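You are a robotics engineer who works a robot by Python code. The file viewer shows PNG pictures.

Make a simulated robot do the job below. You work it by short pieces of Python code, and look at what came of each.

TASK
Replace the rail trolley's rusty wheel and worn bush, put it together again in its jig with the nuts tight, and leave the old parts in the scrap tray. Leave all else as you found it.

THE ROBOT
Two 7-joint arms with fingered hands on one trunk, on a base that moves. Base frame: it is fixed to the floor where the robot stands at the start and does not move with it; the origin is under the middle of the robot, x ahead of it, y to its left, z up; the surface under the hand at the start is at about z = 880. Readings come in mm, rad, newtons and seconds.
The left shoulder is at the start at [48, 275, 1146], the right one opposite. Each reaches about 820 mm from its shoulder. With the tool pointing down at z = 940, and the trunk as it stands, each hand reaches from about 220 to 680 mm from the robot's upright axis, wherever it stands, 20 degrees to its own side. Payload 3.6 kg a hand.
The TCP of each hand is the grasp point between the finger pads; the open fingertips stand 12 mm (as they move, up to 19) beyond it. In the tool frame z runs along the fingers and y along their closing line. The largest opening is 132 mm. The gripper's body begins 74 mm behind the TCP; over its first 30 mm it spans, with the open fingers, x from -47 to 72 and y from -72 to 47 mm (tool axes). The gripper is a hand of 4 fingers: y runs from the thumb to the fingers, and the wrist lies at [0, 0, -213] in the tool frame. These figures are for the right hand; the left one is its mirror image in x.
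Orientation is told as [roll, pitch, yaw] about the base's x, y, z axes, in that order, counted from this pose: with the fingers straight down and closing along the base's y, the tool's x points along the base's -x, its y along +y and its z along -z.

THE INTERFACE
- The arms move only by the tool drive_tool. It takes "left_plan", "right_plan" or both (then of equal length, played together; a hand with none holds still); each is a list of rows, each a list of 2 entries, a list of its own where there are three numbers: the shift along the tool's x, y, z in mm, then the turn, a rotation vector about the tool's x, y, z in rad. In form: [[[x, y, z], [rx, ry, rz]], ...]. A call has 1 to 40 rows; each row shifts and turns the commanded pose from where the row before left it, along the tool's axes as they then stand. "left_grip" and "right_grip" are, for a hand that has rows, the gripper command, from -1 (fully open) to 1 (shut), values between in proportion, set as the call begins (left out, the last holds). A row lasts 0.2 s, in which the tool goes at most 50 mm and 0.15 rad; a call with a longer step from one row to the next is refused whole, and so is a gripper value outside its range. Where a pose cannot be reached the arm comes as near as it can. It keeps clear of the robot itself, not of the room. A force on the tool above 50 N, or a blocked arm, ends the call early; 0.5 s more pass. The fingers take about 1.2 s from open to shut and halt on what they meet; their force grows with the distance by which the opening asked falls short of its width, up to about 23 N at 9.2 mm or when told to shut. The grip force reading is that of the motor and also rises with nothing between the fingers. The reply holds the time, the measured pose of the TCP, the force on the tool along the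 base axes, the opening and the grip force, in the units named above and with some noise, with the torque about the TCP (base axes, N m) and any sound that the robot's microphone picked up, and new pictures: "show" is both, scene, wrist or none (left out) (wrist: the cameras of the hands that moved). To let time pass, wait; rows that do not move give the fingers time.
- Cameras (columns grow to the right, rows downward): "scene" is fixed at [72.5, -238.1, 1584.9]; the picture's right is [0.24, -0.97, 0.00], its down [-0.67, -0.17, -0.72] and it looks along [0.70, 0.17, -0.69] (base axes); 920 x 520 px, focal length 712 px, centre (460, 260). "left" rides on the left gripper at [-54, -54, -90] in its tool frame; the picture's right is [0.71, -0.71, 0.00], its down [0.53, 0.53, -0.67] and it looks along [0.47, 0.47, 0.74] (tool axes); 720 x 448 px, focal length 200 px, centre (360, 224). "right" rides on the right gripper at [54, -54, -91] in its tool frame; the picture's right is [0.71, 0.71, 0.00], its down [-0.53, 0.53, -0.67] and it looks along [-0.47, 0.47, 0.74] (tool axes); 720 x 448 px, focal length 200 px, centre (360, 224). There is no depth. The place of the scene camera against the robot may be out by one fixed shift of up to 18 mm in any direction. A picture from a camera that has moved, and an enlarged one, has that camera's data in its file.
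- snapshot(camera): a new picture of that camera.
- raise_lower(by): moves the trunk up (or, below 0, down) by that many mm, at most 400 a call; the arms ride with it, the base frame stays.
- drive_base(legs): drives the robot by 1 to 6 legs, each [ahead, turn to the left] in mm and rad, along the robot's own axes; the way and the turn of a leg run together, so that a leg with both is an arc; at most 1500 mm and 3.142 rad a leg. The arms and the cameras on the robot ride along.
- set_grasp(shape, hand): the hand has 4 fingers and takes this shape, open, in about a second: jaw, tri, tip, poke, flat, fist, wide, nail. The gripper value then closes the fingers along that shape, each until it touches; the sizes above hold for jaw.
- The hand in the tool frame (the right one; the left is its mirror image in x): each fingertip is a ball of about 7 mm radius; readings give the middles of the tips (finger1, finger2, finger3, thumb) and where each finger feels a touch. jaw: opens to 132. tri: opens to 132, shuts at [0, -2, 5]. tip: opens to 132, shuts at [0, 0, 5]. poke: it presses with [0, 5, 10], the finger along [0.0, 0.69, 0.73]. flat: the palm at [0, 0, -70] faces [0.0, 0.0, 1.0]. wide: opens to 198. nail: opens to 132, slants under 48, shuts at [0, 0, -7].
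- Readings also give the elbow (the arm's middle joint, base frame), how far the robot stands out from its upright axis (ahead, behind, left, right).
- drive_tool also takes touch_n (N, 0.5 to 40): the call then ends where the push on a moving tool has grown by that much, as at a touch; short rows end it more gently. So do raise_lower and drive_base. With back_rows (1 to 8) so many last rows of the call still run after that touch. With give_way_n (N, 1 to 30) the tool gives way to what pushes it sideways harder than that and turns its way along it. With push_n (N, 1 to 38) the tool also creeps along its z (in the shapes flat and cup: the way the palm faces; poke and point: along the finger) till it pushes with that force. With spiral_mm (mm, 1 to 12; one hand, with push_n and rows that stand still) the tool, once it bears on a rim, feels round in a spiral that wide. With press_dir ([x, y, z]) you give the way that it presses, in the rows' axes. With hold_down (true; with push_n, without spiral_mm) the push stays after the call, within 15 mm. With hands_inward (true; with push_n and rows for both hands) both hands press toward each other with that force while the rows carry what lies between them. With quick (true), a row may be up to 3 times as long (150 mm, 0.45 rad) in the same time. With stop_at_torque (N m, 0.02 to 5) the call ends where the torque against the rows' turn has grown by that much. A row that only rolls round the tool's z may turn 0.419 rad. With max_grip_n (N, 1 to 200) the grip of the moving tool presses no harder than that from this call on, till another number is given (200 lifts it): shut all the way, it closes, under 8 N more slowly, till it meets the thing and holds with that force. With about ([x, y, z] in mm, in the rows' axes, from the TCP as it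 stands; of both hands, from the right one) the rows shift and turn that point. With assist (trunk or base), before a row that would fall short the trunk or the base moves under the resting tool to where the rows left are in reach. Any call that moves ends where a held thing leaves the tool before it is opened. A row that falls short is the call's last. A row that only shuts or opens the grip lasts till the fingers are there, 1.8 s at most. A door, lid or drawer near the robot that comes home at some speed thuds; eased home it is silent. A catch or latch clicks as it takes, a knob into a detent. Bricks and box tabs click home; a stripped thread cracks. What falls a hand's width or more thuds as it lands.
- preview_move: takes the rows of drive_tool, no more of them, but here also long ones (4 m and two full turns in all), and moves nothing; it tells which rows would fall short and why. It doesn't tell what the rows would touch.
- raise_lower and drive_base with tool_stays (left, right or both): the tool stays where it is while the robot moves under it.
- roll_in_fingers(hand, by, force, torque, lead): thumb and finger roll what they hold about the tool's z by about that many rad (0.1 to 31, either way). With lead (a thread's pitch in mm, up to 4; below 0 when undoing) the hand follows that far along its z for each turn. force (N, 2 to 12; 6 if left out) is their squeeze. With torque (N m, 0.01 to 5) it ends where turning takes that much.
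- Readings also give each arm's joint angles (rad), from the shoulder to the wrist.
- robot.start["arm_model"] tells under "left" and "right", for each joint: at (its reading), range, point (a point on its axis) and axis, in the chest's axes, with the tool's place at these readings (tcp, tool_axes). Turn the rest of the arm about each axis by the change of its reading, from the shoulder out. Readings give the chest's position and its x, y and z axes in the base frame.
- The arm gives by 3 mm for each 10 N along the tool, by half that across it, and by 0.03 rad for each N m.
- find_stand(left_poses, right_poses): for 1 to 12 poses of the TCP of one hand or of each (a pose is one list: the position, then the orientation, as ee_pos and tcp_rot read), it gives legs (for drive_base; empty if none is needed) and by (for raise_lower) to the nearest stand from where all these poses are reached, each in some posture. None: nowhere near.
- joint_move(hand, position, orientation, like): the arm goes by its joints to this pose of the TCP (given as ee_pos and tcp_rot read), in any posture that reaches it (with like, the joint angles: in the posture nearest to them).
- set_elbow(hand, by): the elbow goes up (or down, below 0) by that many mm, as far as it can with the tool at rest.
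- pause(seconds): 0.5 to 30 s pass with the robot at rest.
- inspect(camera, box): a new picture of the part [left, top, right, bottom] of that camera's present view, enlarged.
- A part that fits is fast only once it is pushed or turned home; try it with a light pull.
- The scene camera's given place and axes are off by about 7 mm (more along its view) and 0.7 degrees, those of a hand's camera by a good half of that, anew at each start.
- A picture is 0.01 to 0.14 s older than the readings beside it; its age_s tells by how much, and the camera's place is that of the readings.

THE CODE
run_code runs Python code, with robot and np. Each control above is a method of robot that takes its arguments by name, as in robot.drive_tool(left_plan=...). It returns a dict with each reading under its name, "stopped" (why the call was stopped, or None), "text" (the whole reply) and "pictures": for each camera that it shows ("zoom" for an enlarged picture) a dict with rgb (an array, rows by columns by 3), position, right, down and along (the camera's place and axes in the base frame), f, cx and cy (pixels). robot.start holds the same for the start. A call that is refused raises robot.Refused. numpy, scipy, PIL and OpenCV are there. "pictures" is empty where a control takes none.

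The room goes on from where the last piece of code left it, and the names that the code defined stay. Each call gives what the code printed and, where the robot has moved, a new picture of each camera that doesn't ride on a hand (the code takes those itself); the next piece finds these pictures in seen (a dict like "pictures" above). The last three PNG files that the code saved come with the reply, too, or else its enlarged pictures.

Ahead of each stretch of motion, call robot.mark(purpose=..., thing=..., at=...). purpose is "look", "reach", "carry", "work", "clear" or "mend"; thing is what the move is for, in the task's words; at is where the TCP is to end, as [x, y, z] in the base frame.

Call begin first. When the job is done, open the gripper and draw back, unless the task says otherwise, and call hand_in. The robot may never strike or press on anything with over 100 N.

Request:
begin()

```text
The code runs in /workdir/runs/start0.
time_s: 0.0
left_ee_pos: [433.4, 145.1, 1142.6]
left_tcp_rot: [0.0, 0.0, 0.001]
left_force: [0.2, 0.1, -0.6]
left_moment: [-0.01, 0.03, -0.01]
left_grip_width: 131.8
left_finger_force: 0.1
left_shape: jaw
left_fingertips: [[-73.3, -0.1, 5.3], [-0.2, 72.7, 5.1], [73.3, -0.5, 5.5], [0.0, -73.3, 4.4]]
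left_joint angles: [1.785, 0.857, -1.016, 1.623, -1.229, 1.92, -0.319]
left_elbow: [321.4, 390.5, 1248.6]
right_ee_pos: [450.7, -174.2, 1136.0]
right_tcp_rot: [0.0, 0.0, 0.001]
right_force: [0.4, -0.8, -0.3]
right_moment: [-0.03, -0.04, -0.02]
right_grip_width: 132.0
right_finger_force: 0.1
right_shape: jaw
right_fingertips: [[71.7, -0.1, 4.8], [0.3, 72.3, 4.5], [-71.8, -0.1, 5.3], [0.6, -72.4, 5.0]]
right_joint angles: [1.847, 0.951, -1.173, 1.595, -1.185, 1.833, 2.688]
right_elbow: [303.8, -411.3, 1264.9]
trunk travel left (down, up): [-400.0, 276.0]
robot x, y, heading: [-1.7, -1.5, 0.002]
stands out: [531.0, 257.0, 460.0, 477.0]
chest position: [8.6, 0.1, 1122.8]
chest axes: [[0.9992, 0.0, -0.039], [0.0, 1.0, 0.0], [0.039, 0.0, 0.9992]]
at 0 s; pictures: scene
```

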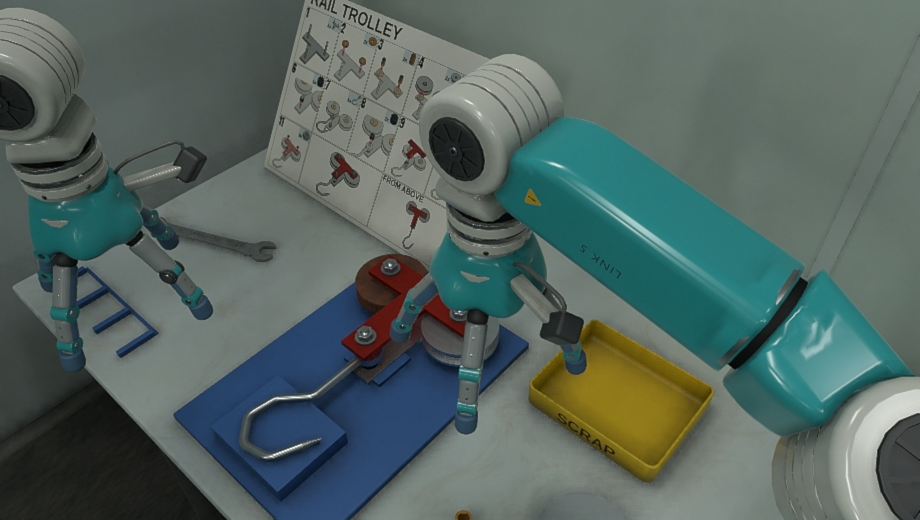

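```python
from PIL import Image
import json
def save(p,name,scale=1):
    im=Image.fromarray(np.asarray(p['rgb']).astype(np.uint8))
    if scale!=1: im=im.resize((int(im.width*scale),int(im.height*scale)),Image.LANCZOS)
    im.save(name)
print(robot.start.keys())
print(robot.start['arm_model'])
P={}
for c in ['left','right','scene']:
    r=robot.snapshot(camera=c)
    P[c]=r['pictures'][c]
    print(c,{k:v for k,v in P[c].items() if k!='rgb'})
save(P['left'],'l.png',2);save(P['right'],'r.png',2)
r=robot.inspect(camera='scene',box=[250,0,520,260]); save(r['pictures']['zoom'],'z.png'); print(r['text'])
```

```text
dict_keys(['stopped', 'text', 'time_s', 'left_ee_pos', 'left_tcp_rot', 'left_force', 'left_moment', 'left_grip_width', 'left_finger_force', 'left_shape', 'left_fingertips', 'left_joint angles', 'left_elbow', 'right_ee_pos', 'right_tcp_rot', 'right_force', 'right_moment', 'right_grip_width', 'right_finger_force', 'right_shape', 'right_fingertips', 'right_joint angles', 'right_elbow', 'trunk travel left (down, up)', 'robot x, y, heading', 'stands out', 'chest position', 'chest axes', 'pictures', 'arm_model'])
{'left': {'at': [1.78565, 0.85643, -1.01508, 1.62333, -1.22906, 1.91916, -0.31974], 'range': [[-1.15192, 2.96706], [-0.40143, 2.56563], [-2.56563, 2.56563], [0.03491, 2.51327], [-2.86234, 2.86234], [-2.00713, 2.00713], [-3.00197, 3.00197]], 'point': [[18.8, 214.6, 1.5], [38.4, 275.4, 24.8], [116.1, 317.6, 55.7], [306.7, 390.8, 138.5], [357.3, 320.3, 181.2], [412.4, 145.6, 250.4], [414.6, 145.6, 195.4]], 'axis': [[0.0003, -0.9553, -0.2955], [-0.2141, -0.2887, 0.9332], [-0.8293, -0.451, -0.3299], [0.4542, -0.2002, -0.8681], [-0.2815, 0.8923, -0.353], [0.9486, 0.3143, 0.0378], [-0.0399, 0.0002, 0.9992]], 'slides': [False, False, False, False, False, False, False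], 'tcp': [420.9, 145.6, 37.6], 'tool_axes': [[-0.9992, 0.0, -0.0399], [0.0, 1.0, -0.0002], [0.0399, -0.0002, -0.9992]]}, 'right': {'at': [1.84621, 0.9512, -1.17356, 1.59575, -1.18473, 1.83225, 2.68816], 'range': [[-1.15192, 2.96706], [-0.40143, 2.56563], [-2.56563, 2.56563], [0.03491, 2.51327], [-2.86234, 2.86234], [-2.00713, 2.00713], [-3.00197, 3.00197]], 'point': [[18.8, -214.6, 1.5], [38.1, -275.1, 25.9], [109.8, -323.3, 62.1], [289.4, -410.8, 154.8], [350.1, -345.2, 191.6], [431.0, -175.2, 245.4], [433.1, -175.2, 190.5]], 'axis': [[-0.0003, -0.9553, 0.2955], [0.2728, -0.2844, -0.9191], [0.765, -0.5152, 0.3865], [-0.4773, -0.0506, 0.8773], [0.4132, 0.8682, 0.2748], [-0.8982, 0.4383, -0.0342], [0.0383, 0.0004, -0.9993]], 'slides': [False, False, False, False, False, False, False], 'tcp': [439.2, -175.1, 32.7], 'tool_axes': [[-0.9993, 0.0003, -0.0383], [0.0003, 1.0, 0.0004], [0.0383, 0.0004, -0.9993]]}}
left {'position': array([ 485.6,   90.5, 1233.5]), 'right': array([-0.7066, -0.7076,  0.0013]), 'down': array([-0.5268,  0.5272,  0.6667]), 'along': array([-0.4724,  0.4704, -0.7453]), 'f': 200.5, 'cx': 360.0, 'cy': 224.0, 'age_s': 0.118}
right {'position': array([ 395.8, -229.1, 1225.6]), 'right': array([-0.707 ,  0.7072,  0.0014]), 'down': array([0.5279, 0.5263, 0.6666]), 'along': array([ 0.4707,  0.472 , -0.7454]), 'f': 200.5, 'cx': 360.0, 'cy': 224.0, 'age_s': 0.14}
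scene {'position': array([  72.5, -238.1, 1584.9]), 'right': array([ 0.2404, -0.9707,  0.    ]), 'down': array([-0.6721, -0.1664, -0.7215]), 'along': array([ 0.7003,  0.1734, -0.6924]), 'f': 711.8, 'cx': 460.0, 'cy': 260.0, 'age_s': 0.129}
2.00 times; it has an f, cx and cy of its own
at 0 s; pictures: l.png, r.png, z.png
```

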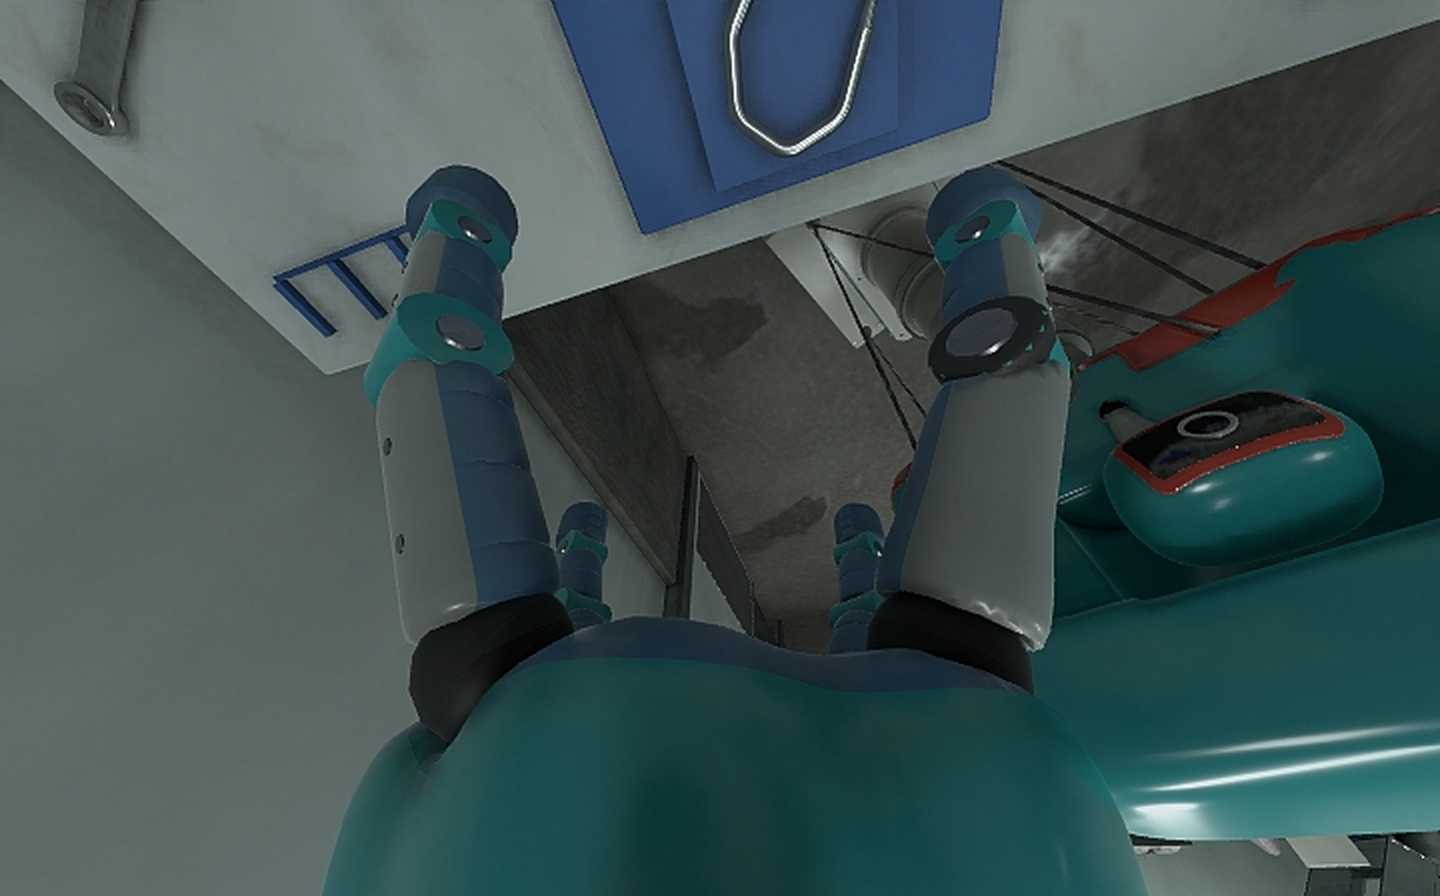

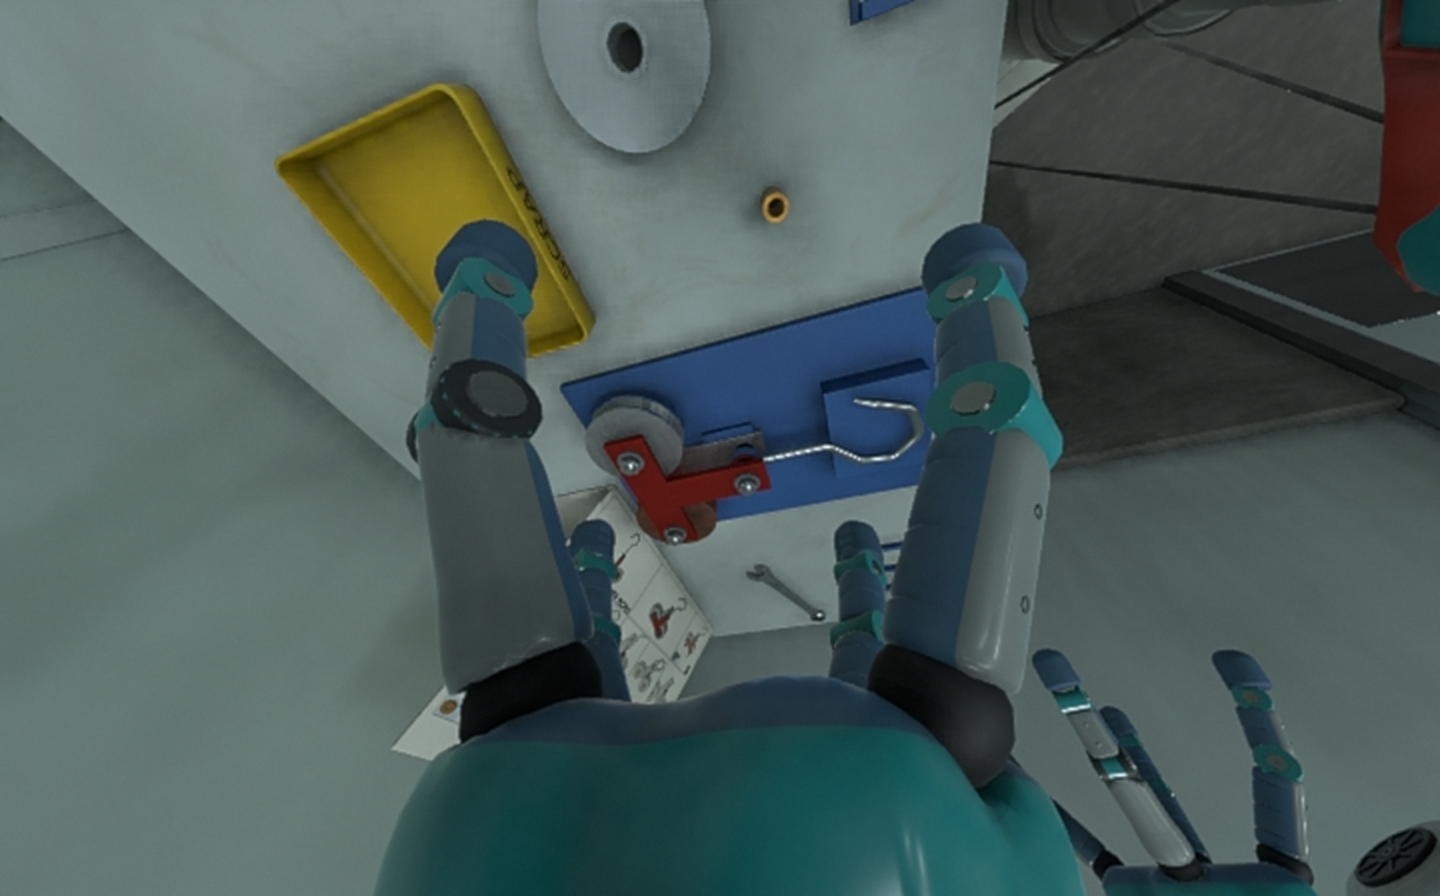

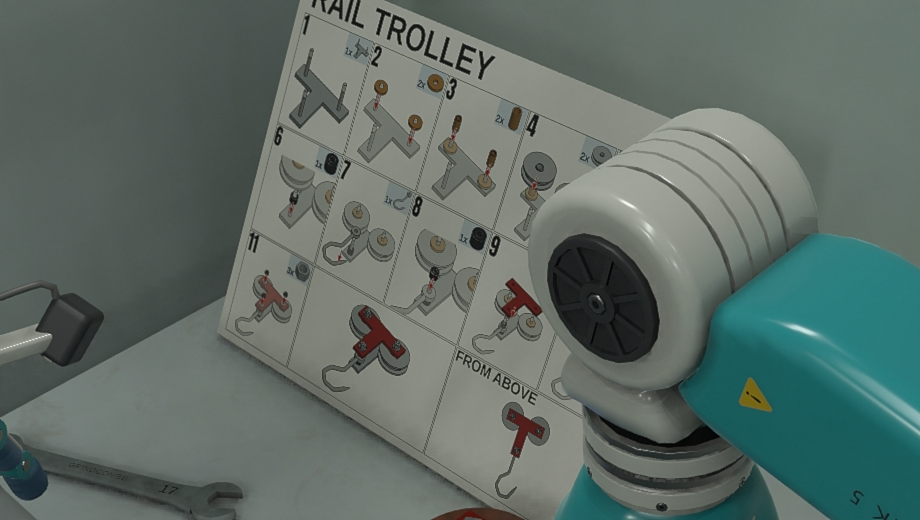

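```python
def zoom(cam,box,name=None,scale=1):
    r=robot.inspect(camera=cam,box=[int(b) for b in box]); p=r['pictures']['zoom']
    if name: save(p,name,scale)
    return p
z1=zoom('scene',[290,0,443,90],'z1.png',1.5)
z2=zoom('scene',[270,65,430,155],'z2.png',1.5)
z3=zoom('scene',[330,240,530,390],'z3.png',1.5)
print(z1['rgb'].shape,z2['rgb'].shape,z3['rgb'].shape)
```

```text
(520, 920, 3) (520, 920, 3) (520, 920, 3)
at 0 s; pictures: z1.png, z2.png, z3.png
```

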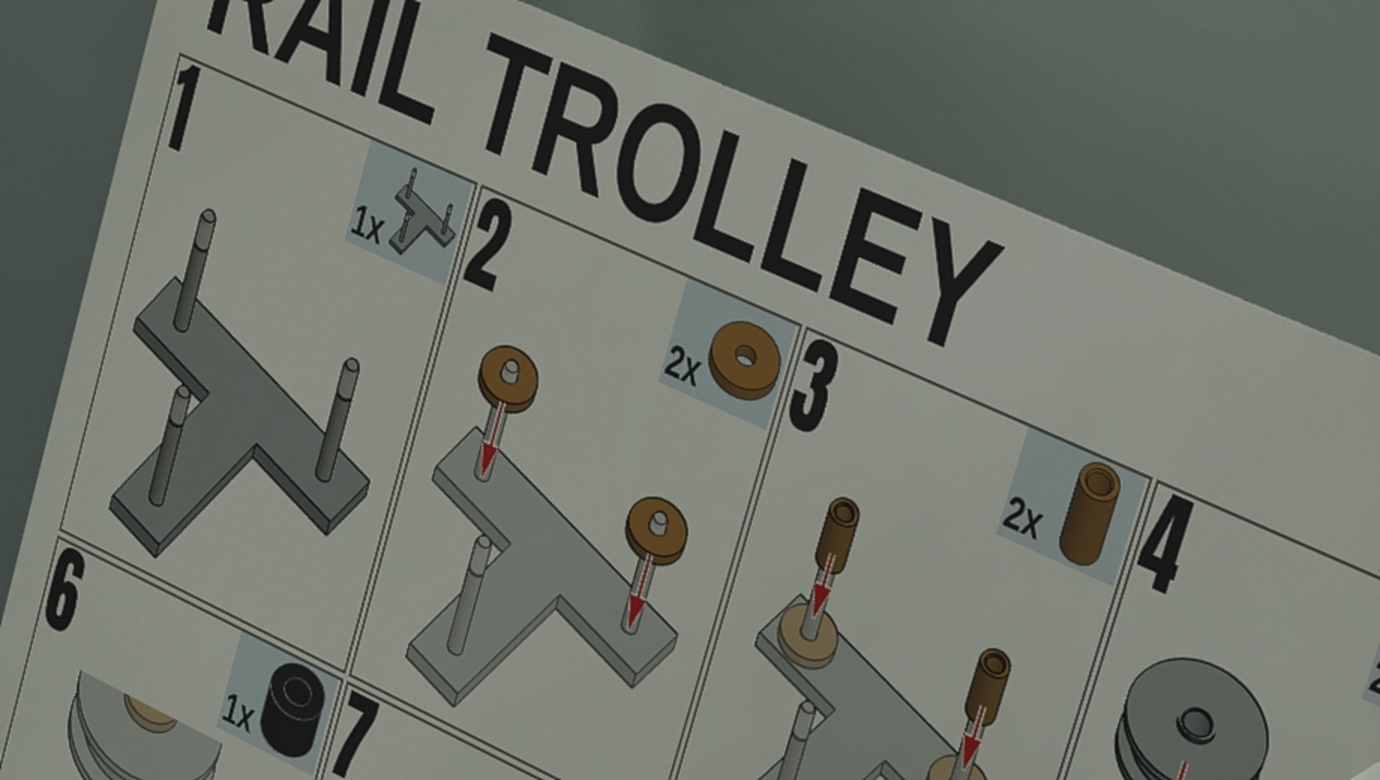

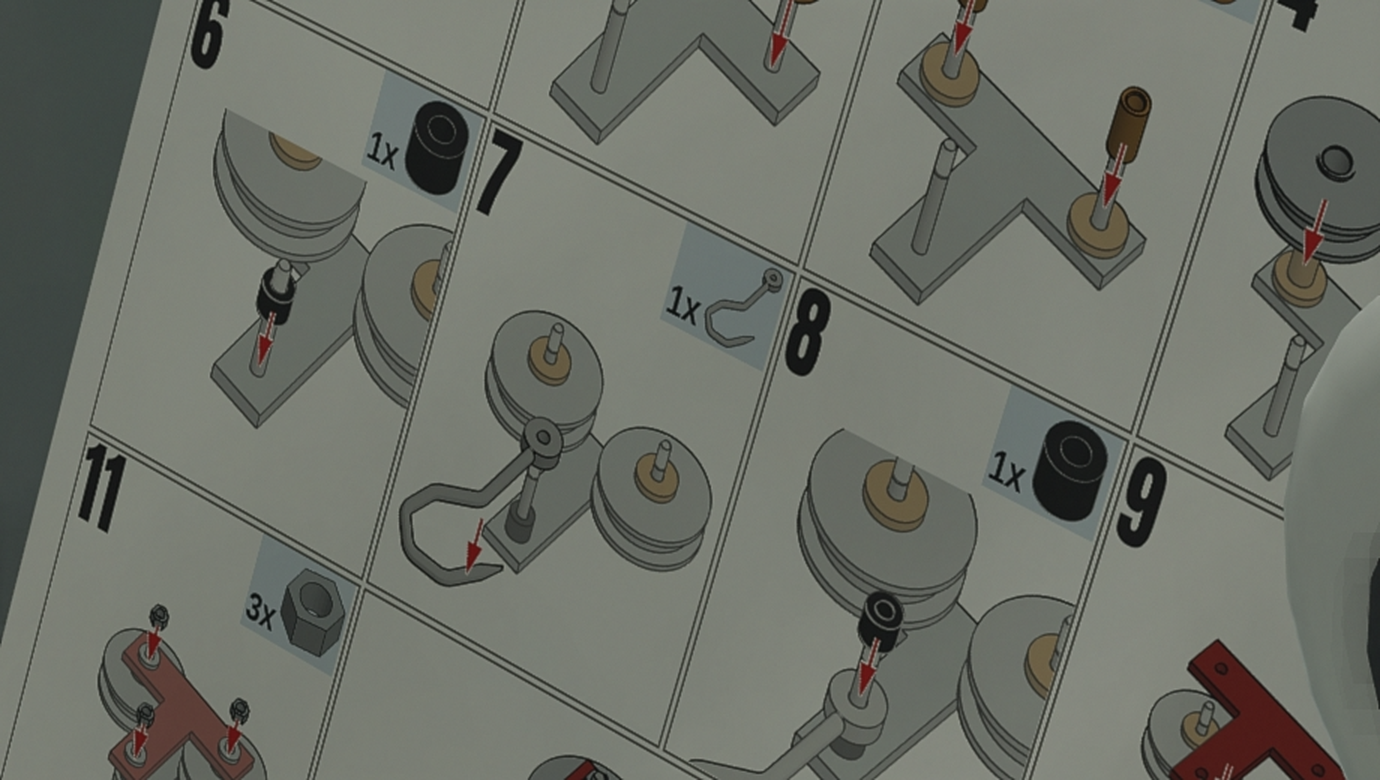

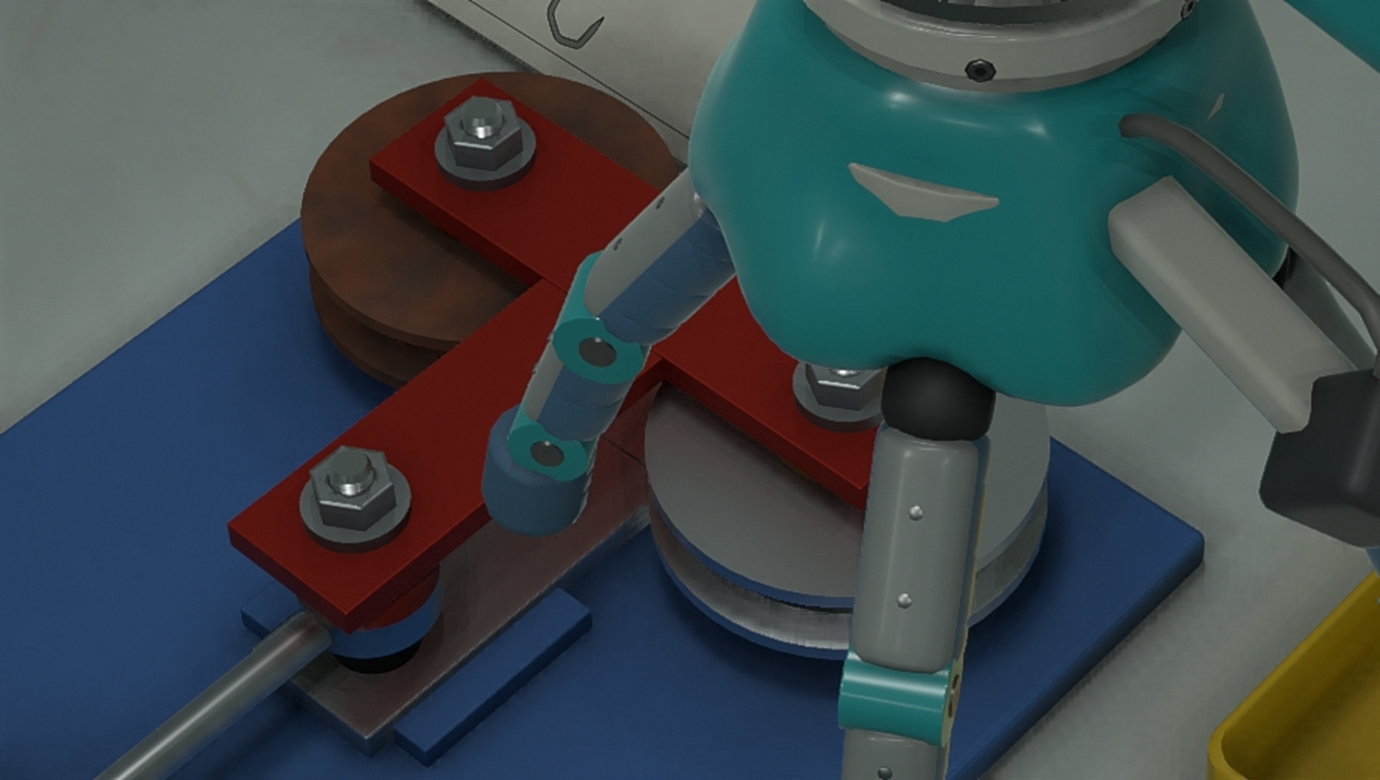

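```python
z1=zoom('scene',[0,190,300,380],'z1.png',1.5)
z2=zoom('right',[220,0,520,130],'z2.png',1.5)
z3=zoom('right',[270,180,430,320],'z3.png',1.5)
```

```text
at 0 s; pictures: z1.png, z2.png, z3.png
```

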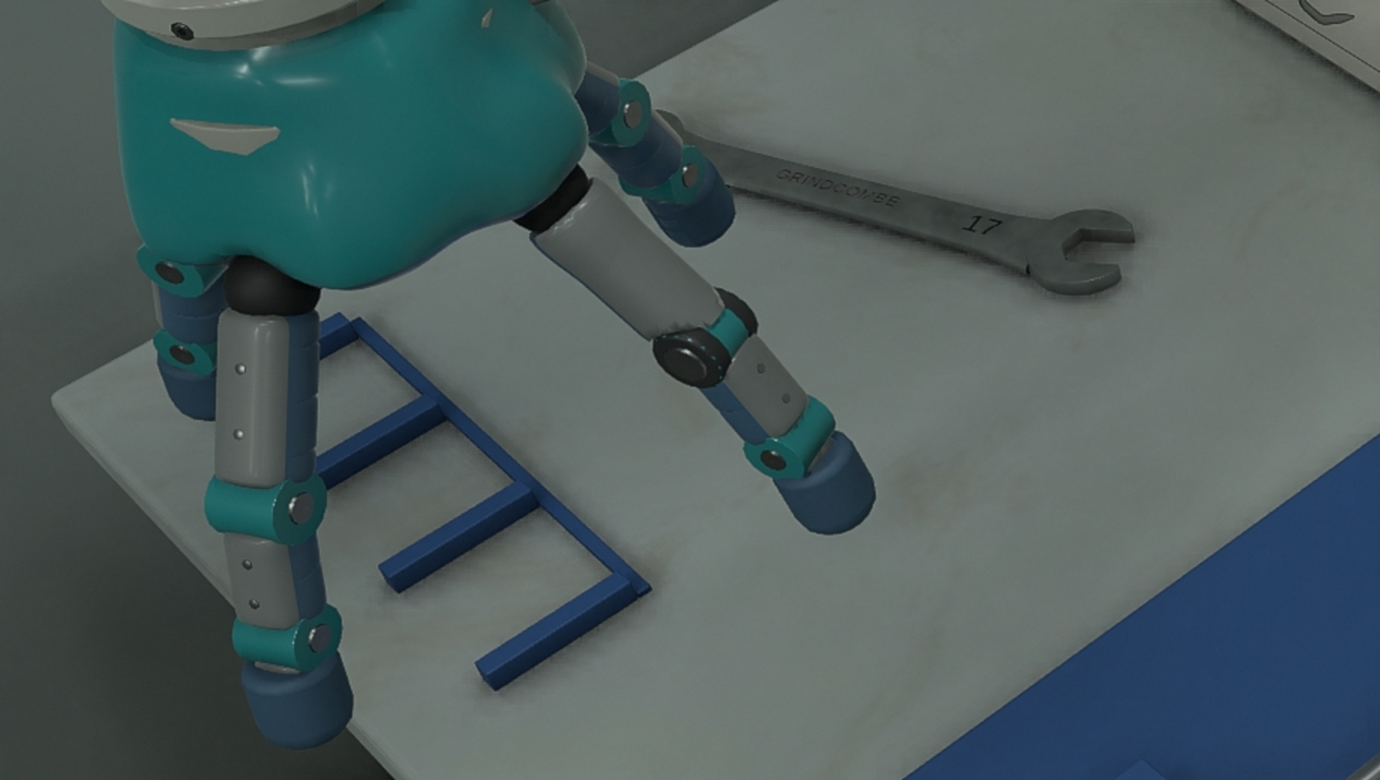

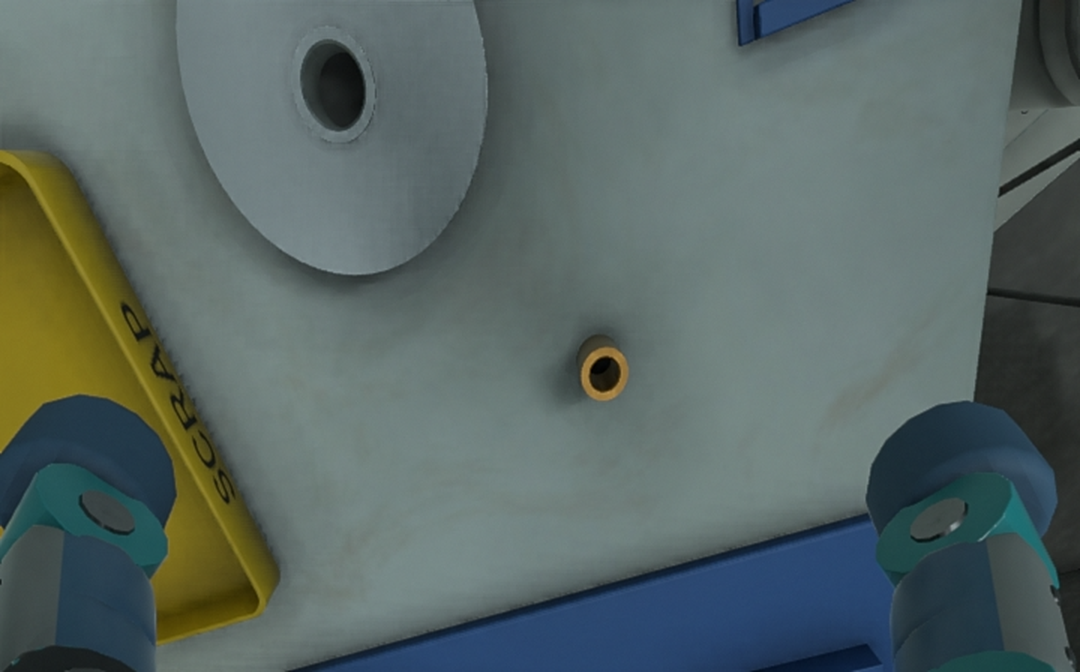

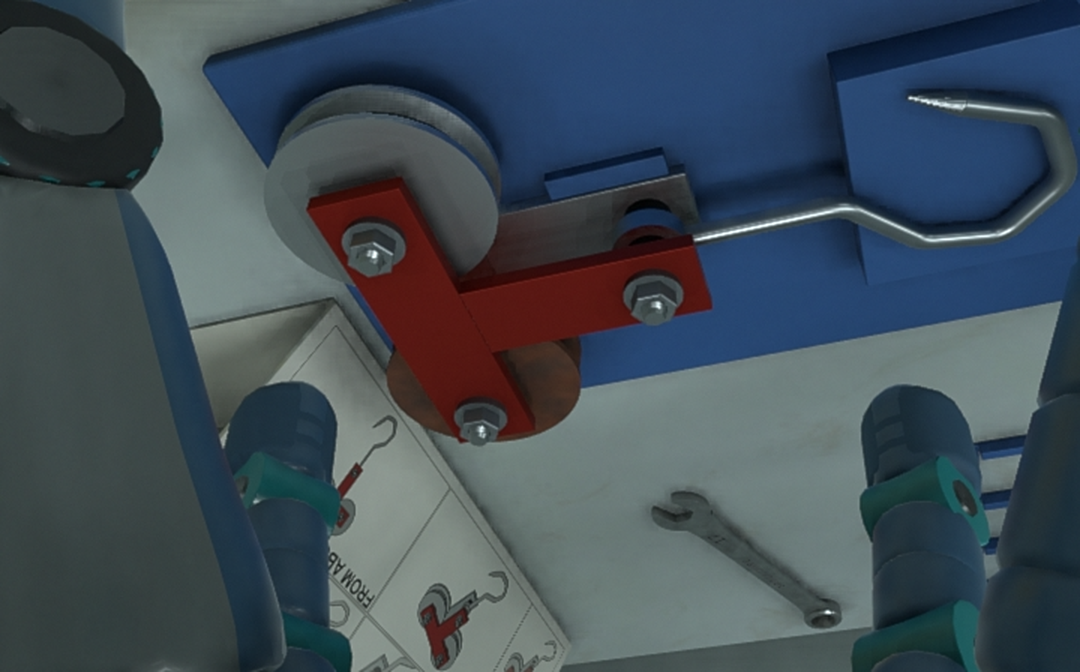

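```python
z1=zoom('scene',[265,110,440,250],'z1.png',1.5)
z2=zoom('scene',[370,30,490,130],'z2.png',1.5)
z3=zoom('left',[0,0,240,200],'z3.png',1.5)
```

```text
at 0 s; pictures: z1.png, z2.png, z3.png
```

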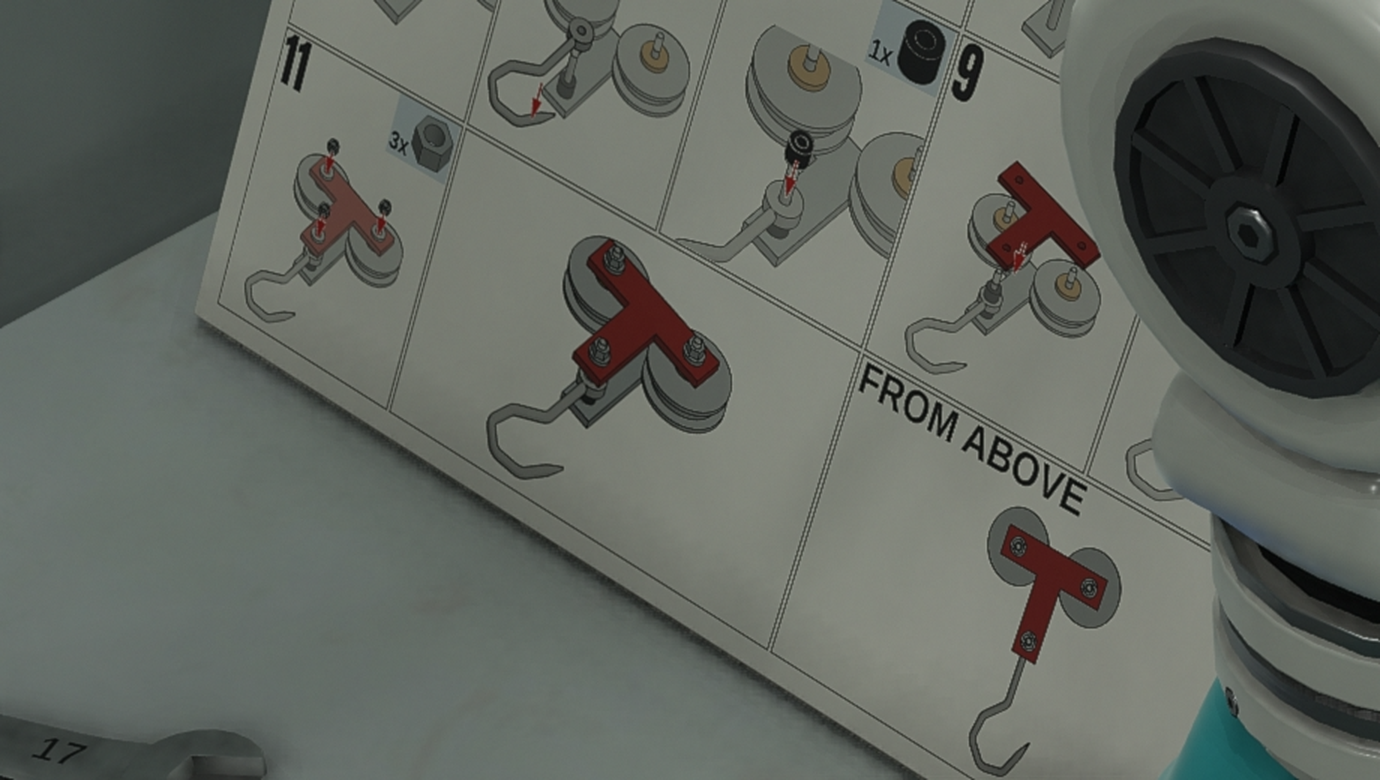

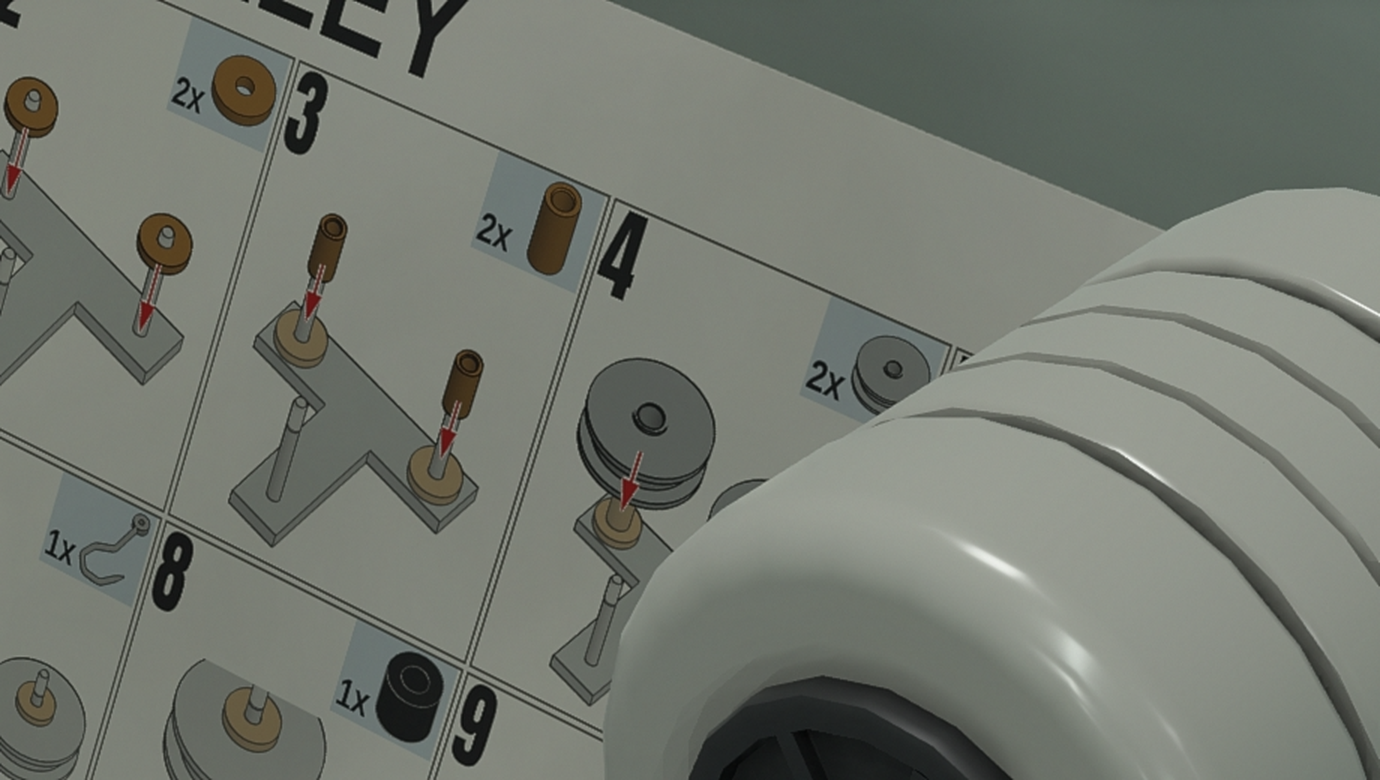

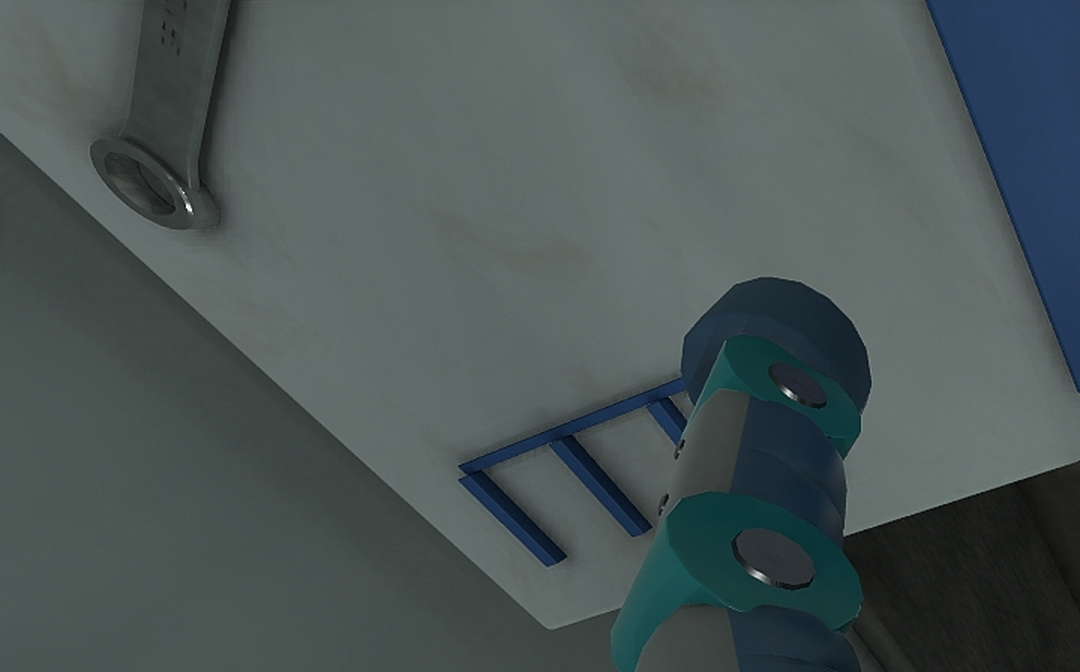

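```python
from scipy.spatial.transform import Rotation as Rot
np.set_printoptions(precision=1,suppress=True,linewidth=160)
def ray(p,u,v):
    d=np.array(p['along'])+np.array(p['right'])*(u-p['cx'])/p['f']+np.array(p['down'])*(v-p['cy'])/p['f']
    return np.array(p['position'],float),d/np.linalg.norm(d)
def onz(p,u,v,z):
    o,d=ray(p,u,v); return o+d*(z-o[2])/d[2]
def proj(p,X):
    d=np.array(X,float)-np.array(p['position'])
    a=d@p['along']
    return np.array([p['cx']+p['f']*(d@p['right'])/a,p['cy']+p['f']*(d@p['down'])/a])
def tri(rays):
    A=np.zeros((3,3));b=np.zeros(3)
    for o,d in rays:
        M=np.eye(3)-np.outer(d,d);A+=M;b+=M@o
    X=np.linalg.solve(A,b)
    return X,[float(np.linalg.norm((np.eye(3)-np.outer(d,d))@(X-o))) for o,d in rays]
zs=zoom('scene',[330,240,530,390]); zr=zoom('right',[270,180,430,320])
S=1.5
print('hook stud',tri([ray(zs,352/S,467/S),ray(zr,655/S,311/S)]))
print('rusty stud',tri([ray(zs,484/S,114/S),ray(zr,480/S,435/S)]))
print('plate corner',tri([ray(zs,347/S,617/S),ray(zr,693/S,243/S)]))
print('plate corner',tri([ray(zs,229/S,523/S),ray(zr,711/S,308/S)]))
print('jig corner',tri([ray(zs,1203/S,537/S),ray(zr,204/S,68/S)]))
sc=P['scene'];R_=P['right'];L_=P['left']
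print('tray',tri([ray(sc,530,385),ray(R_,590/2,318/2)]))
print('bush',tri([ray(sc,463,515),ray(R_,775/2,207/2)]))
print('table corner',tri([ray(sc,13,287),ray(L_,330/2,374/2)]))
print('jig corner NL',tri([ray(sc,174,415),ray(L_,645/2,234/2)]))
for n,(u,v) in dict(sp_open=(262,251),rackA=(157,333),rackB=(119,356),rackC=(87,268),trayA=(530,385),trayB=(593,322),trayC=(713,391),trayD=(650,472),card=(265,165),tabedge=(225,519)).items(): print(n,onz(sc,u,v,880))
for n,(u,v) in dict(ring=(90,108),rackC=(275,278),rackD=(330,335),corner=(330,374)).items(): print(n,onz(L_,u/2,v/2,880))
for n,(u,v) in dict(wheel=(626,47),bush=(772,200),rack=(851,25),edge1=(1003,0),edge2=(982,220),ring=(818,614),open=(755,572)).items(): print(n,onz(R_,u/2,v/2,880),onz(R_,u/2,v/2,910))
```

```text
hook stud (array([584.5,   4.1, 946.5]), [6.494862590060047, 6.494862590059977])
rusty stud (array([693.9,   4.7, 955.2]), [6.872687721730666, 6.8726877217307])
plate corner (array([557. ,  -1.7, 928.4]), [7.056371032722718, 7.056371032722617])
plate corner (array([575.3,  32.4, 931. ]), [7.590986500914838, 7.59098650091482])
jig corner (array([ 732.6, -174.7,  796.5]), [4.733463165495404, 4.7334631654954755])
tray (array([ 566.2, -202.1,  916.7]), [3.8018442204583005, 3.801844220458263])
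bush (array([ 412.2, -155.6,  884.7]), [1.723880262466484, 1.7238802624664968])
table corner (array([633.7, 594.6, 816.9]), [2.809728430430678, 2.809728430430871])
jig corner NL (array([462.9, 203.9, 863.2]), [5.812192879902628, 5.812192879902557])
sp_open [734.7 221.5 880. ]
rackA [559.1 285.7 880. ]
rackB [513.9 311.7 880. ]
rackC [642.8 446.4 880. ]
trayA [ 593.9 -196.2  880. ]
trayB [ 713.4 -259.1  880. ]
trayC [ 638.  -410.9  880. ]
trayD [ 510.9 -343.2  880. ]
card [928.8 307.7 880. ]
tabedge [350.3  81.8 880. ]
ring [777.6 396.2 880. ]
rackC [669.3 444.9 880. ]
rackD [623.  472.6 880. ]
corner [612.4 521.9 880. ]
wheel [ 422.4 -283.   880. ] [ 420.1 -278.3  910. ]
bush [ 411.5 -158.   880. ] [ 410.1 -164.1  910. ]
rack [ 320.1 -193.8  880. ] [ 326.7 -196.9  910. ]
edge1 [ 252.4 -140.2  880. ] [ 264.8 -147.9  910. ]
edge2 [306.2 -33.8 880. ] [313.9 -50.8 910. ]
ring [776.3 406.5 880. ] [743.2 351.3 910. ]
open [762.6 217.3 880. ] [730.8 178.6 910. ]
at 0 s; pictures: 015_zoom.png, 016_zoom.png
```

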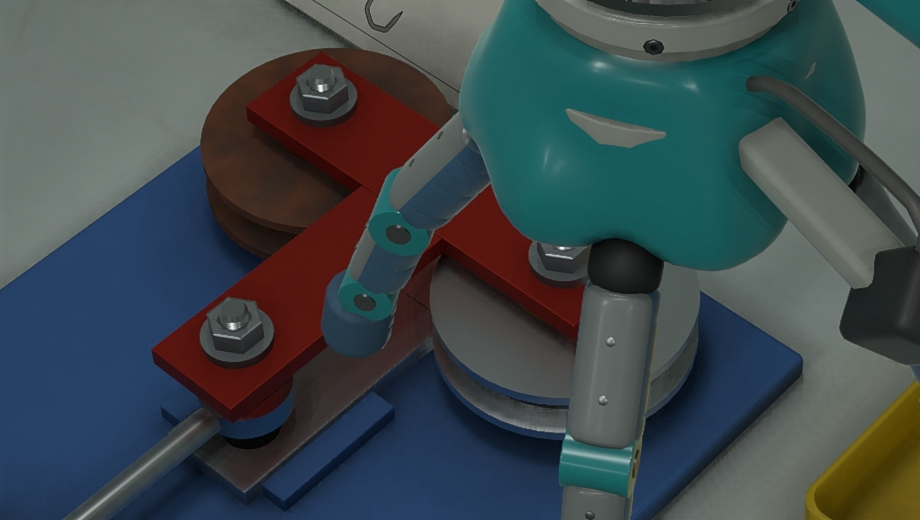

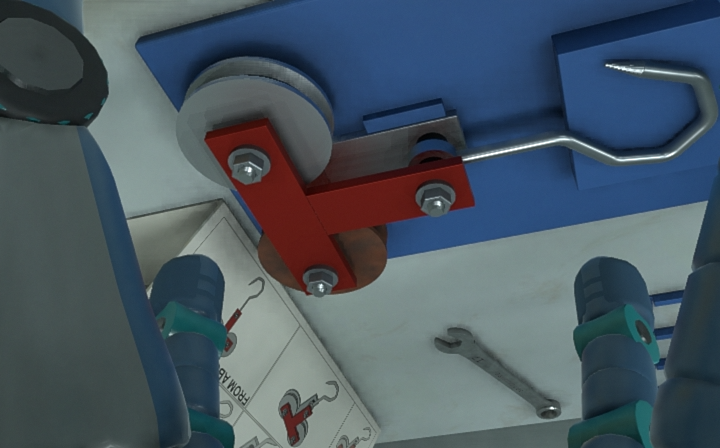

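```python
np.set_printoptions(precision=2,suppress=True,linewidth=160)
R0=np.diag([-1.,1,-1])
def Rm(rpy): return Rot.from_euler('xyz',rpy).as_matrix()@R0
def rpy(R): return Rot.from_matrix(R@R0.T).as_euler('xyz')
th=-0.497
rp=[[584,4,940,0,0,0],[694,5,940,0,0,0],[694,5,1000,0,0,0],[645,-88,940,0,0,0],[421,-280,900,0,0,0],[411,-160,900,0,0,0],[600,-290,910,0,0,0]]
lp=[[756,310,885,0,0,0],[640,-20,930,0,0,0],[700,110,940,0,0,0],[600,370,885,0,0,0]]
def fmt(l): return [[p[:3],p[3:]] for p in l]
for a,b in [(lp,rp),(None,rp),(lp,None)]:
    try:
        kw={}
        if a: kw['left_poses']=a
        if b: kw['right_poses']=b
        r=robot.find_stand(**kw); print(r['text'])
    except Exception as e: print('ERR',e)
z3=zoom('left',[340,60,720,330],'z3.png',1.5)
z2=zoom('right',[440,0,720,240],'z2.png',1.5)
```

```text
legs: [[0.0, 0.321], [237.2, 0.0], [0.0, -0.583]]
by: 100.0
legs: [[0.0, 0.785], [318.2, 0.0], [0.0, -0.785]]
by: 100.0
legs: [[225.0, 0.0]]
by: 0.0
at 0 s; pictures: scene, z3.png, z2.png
```

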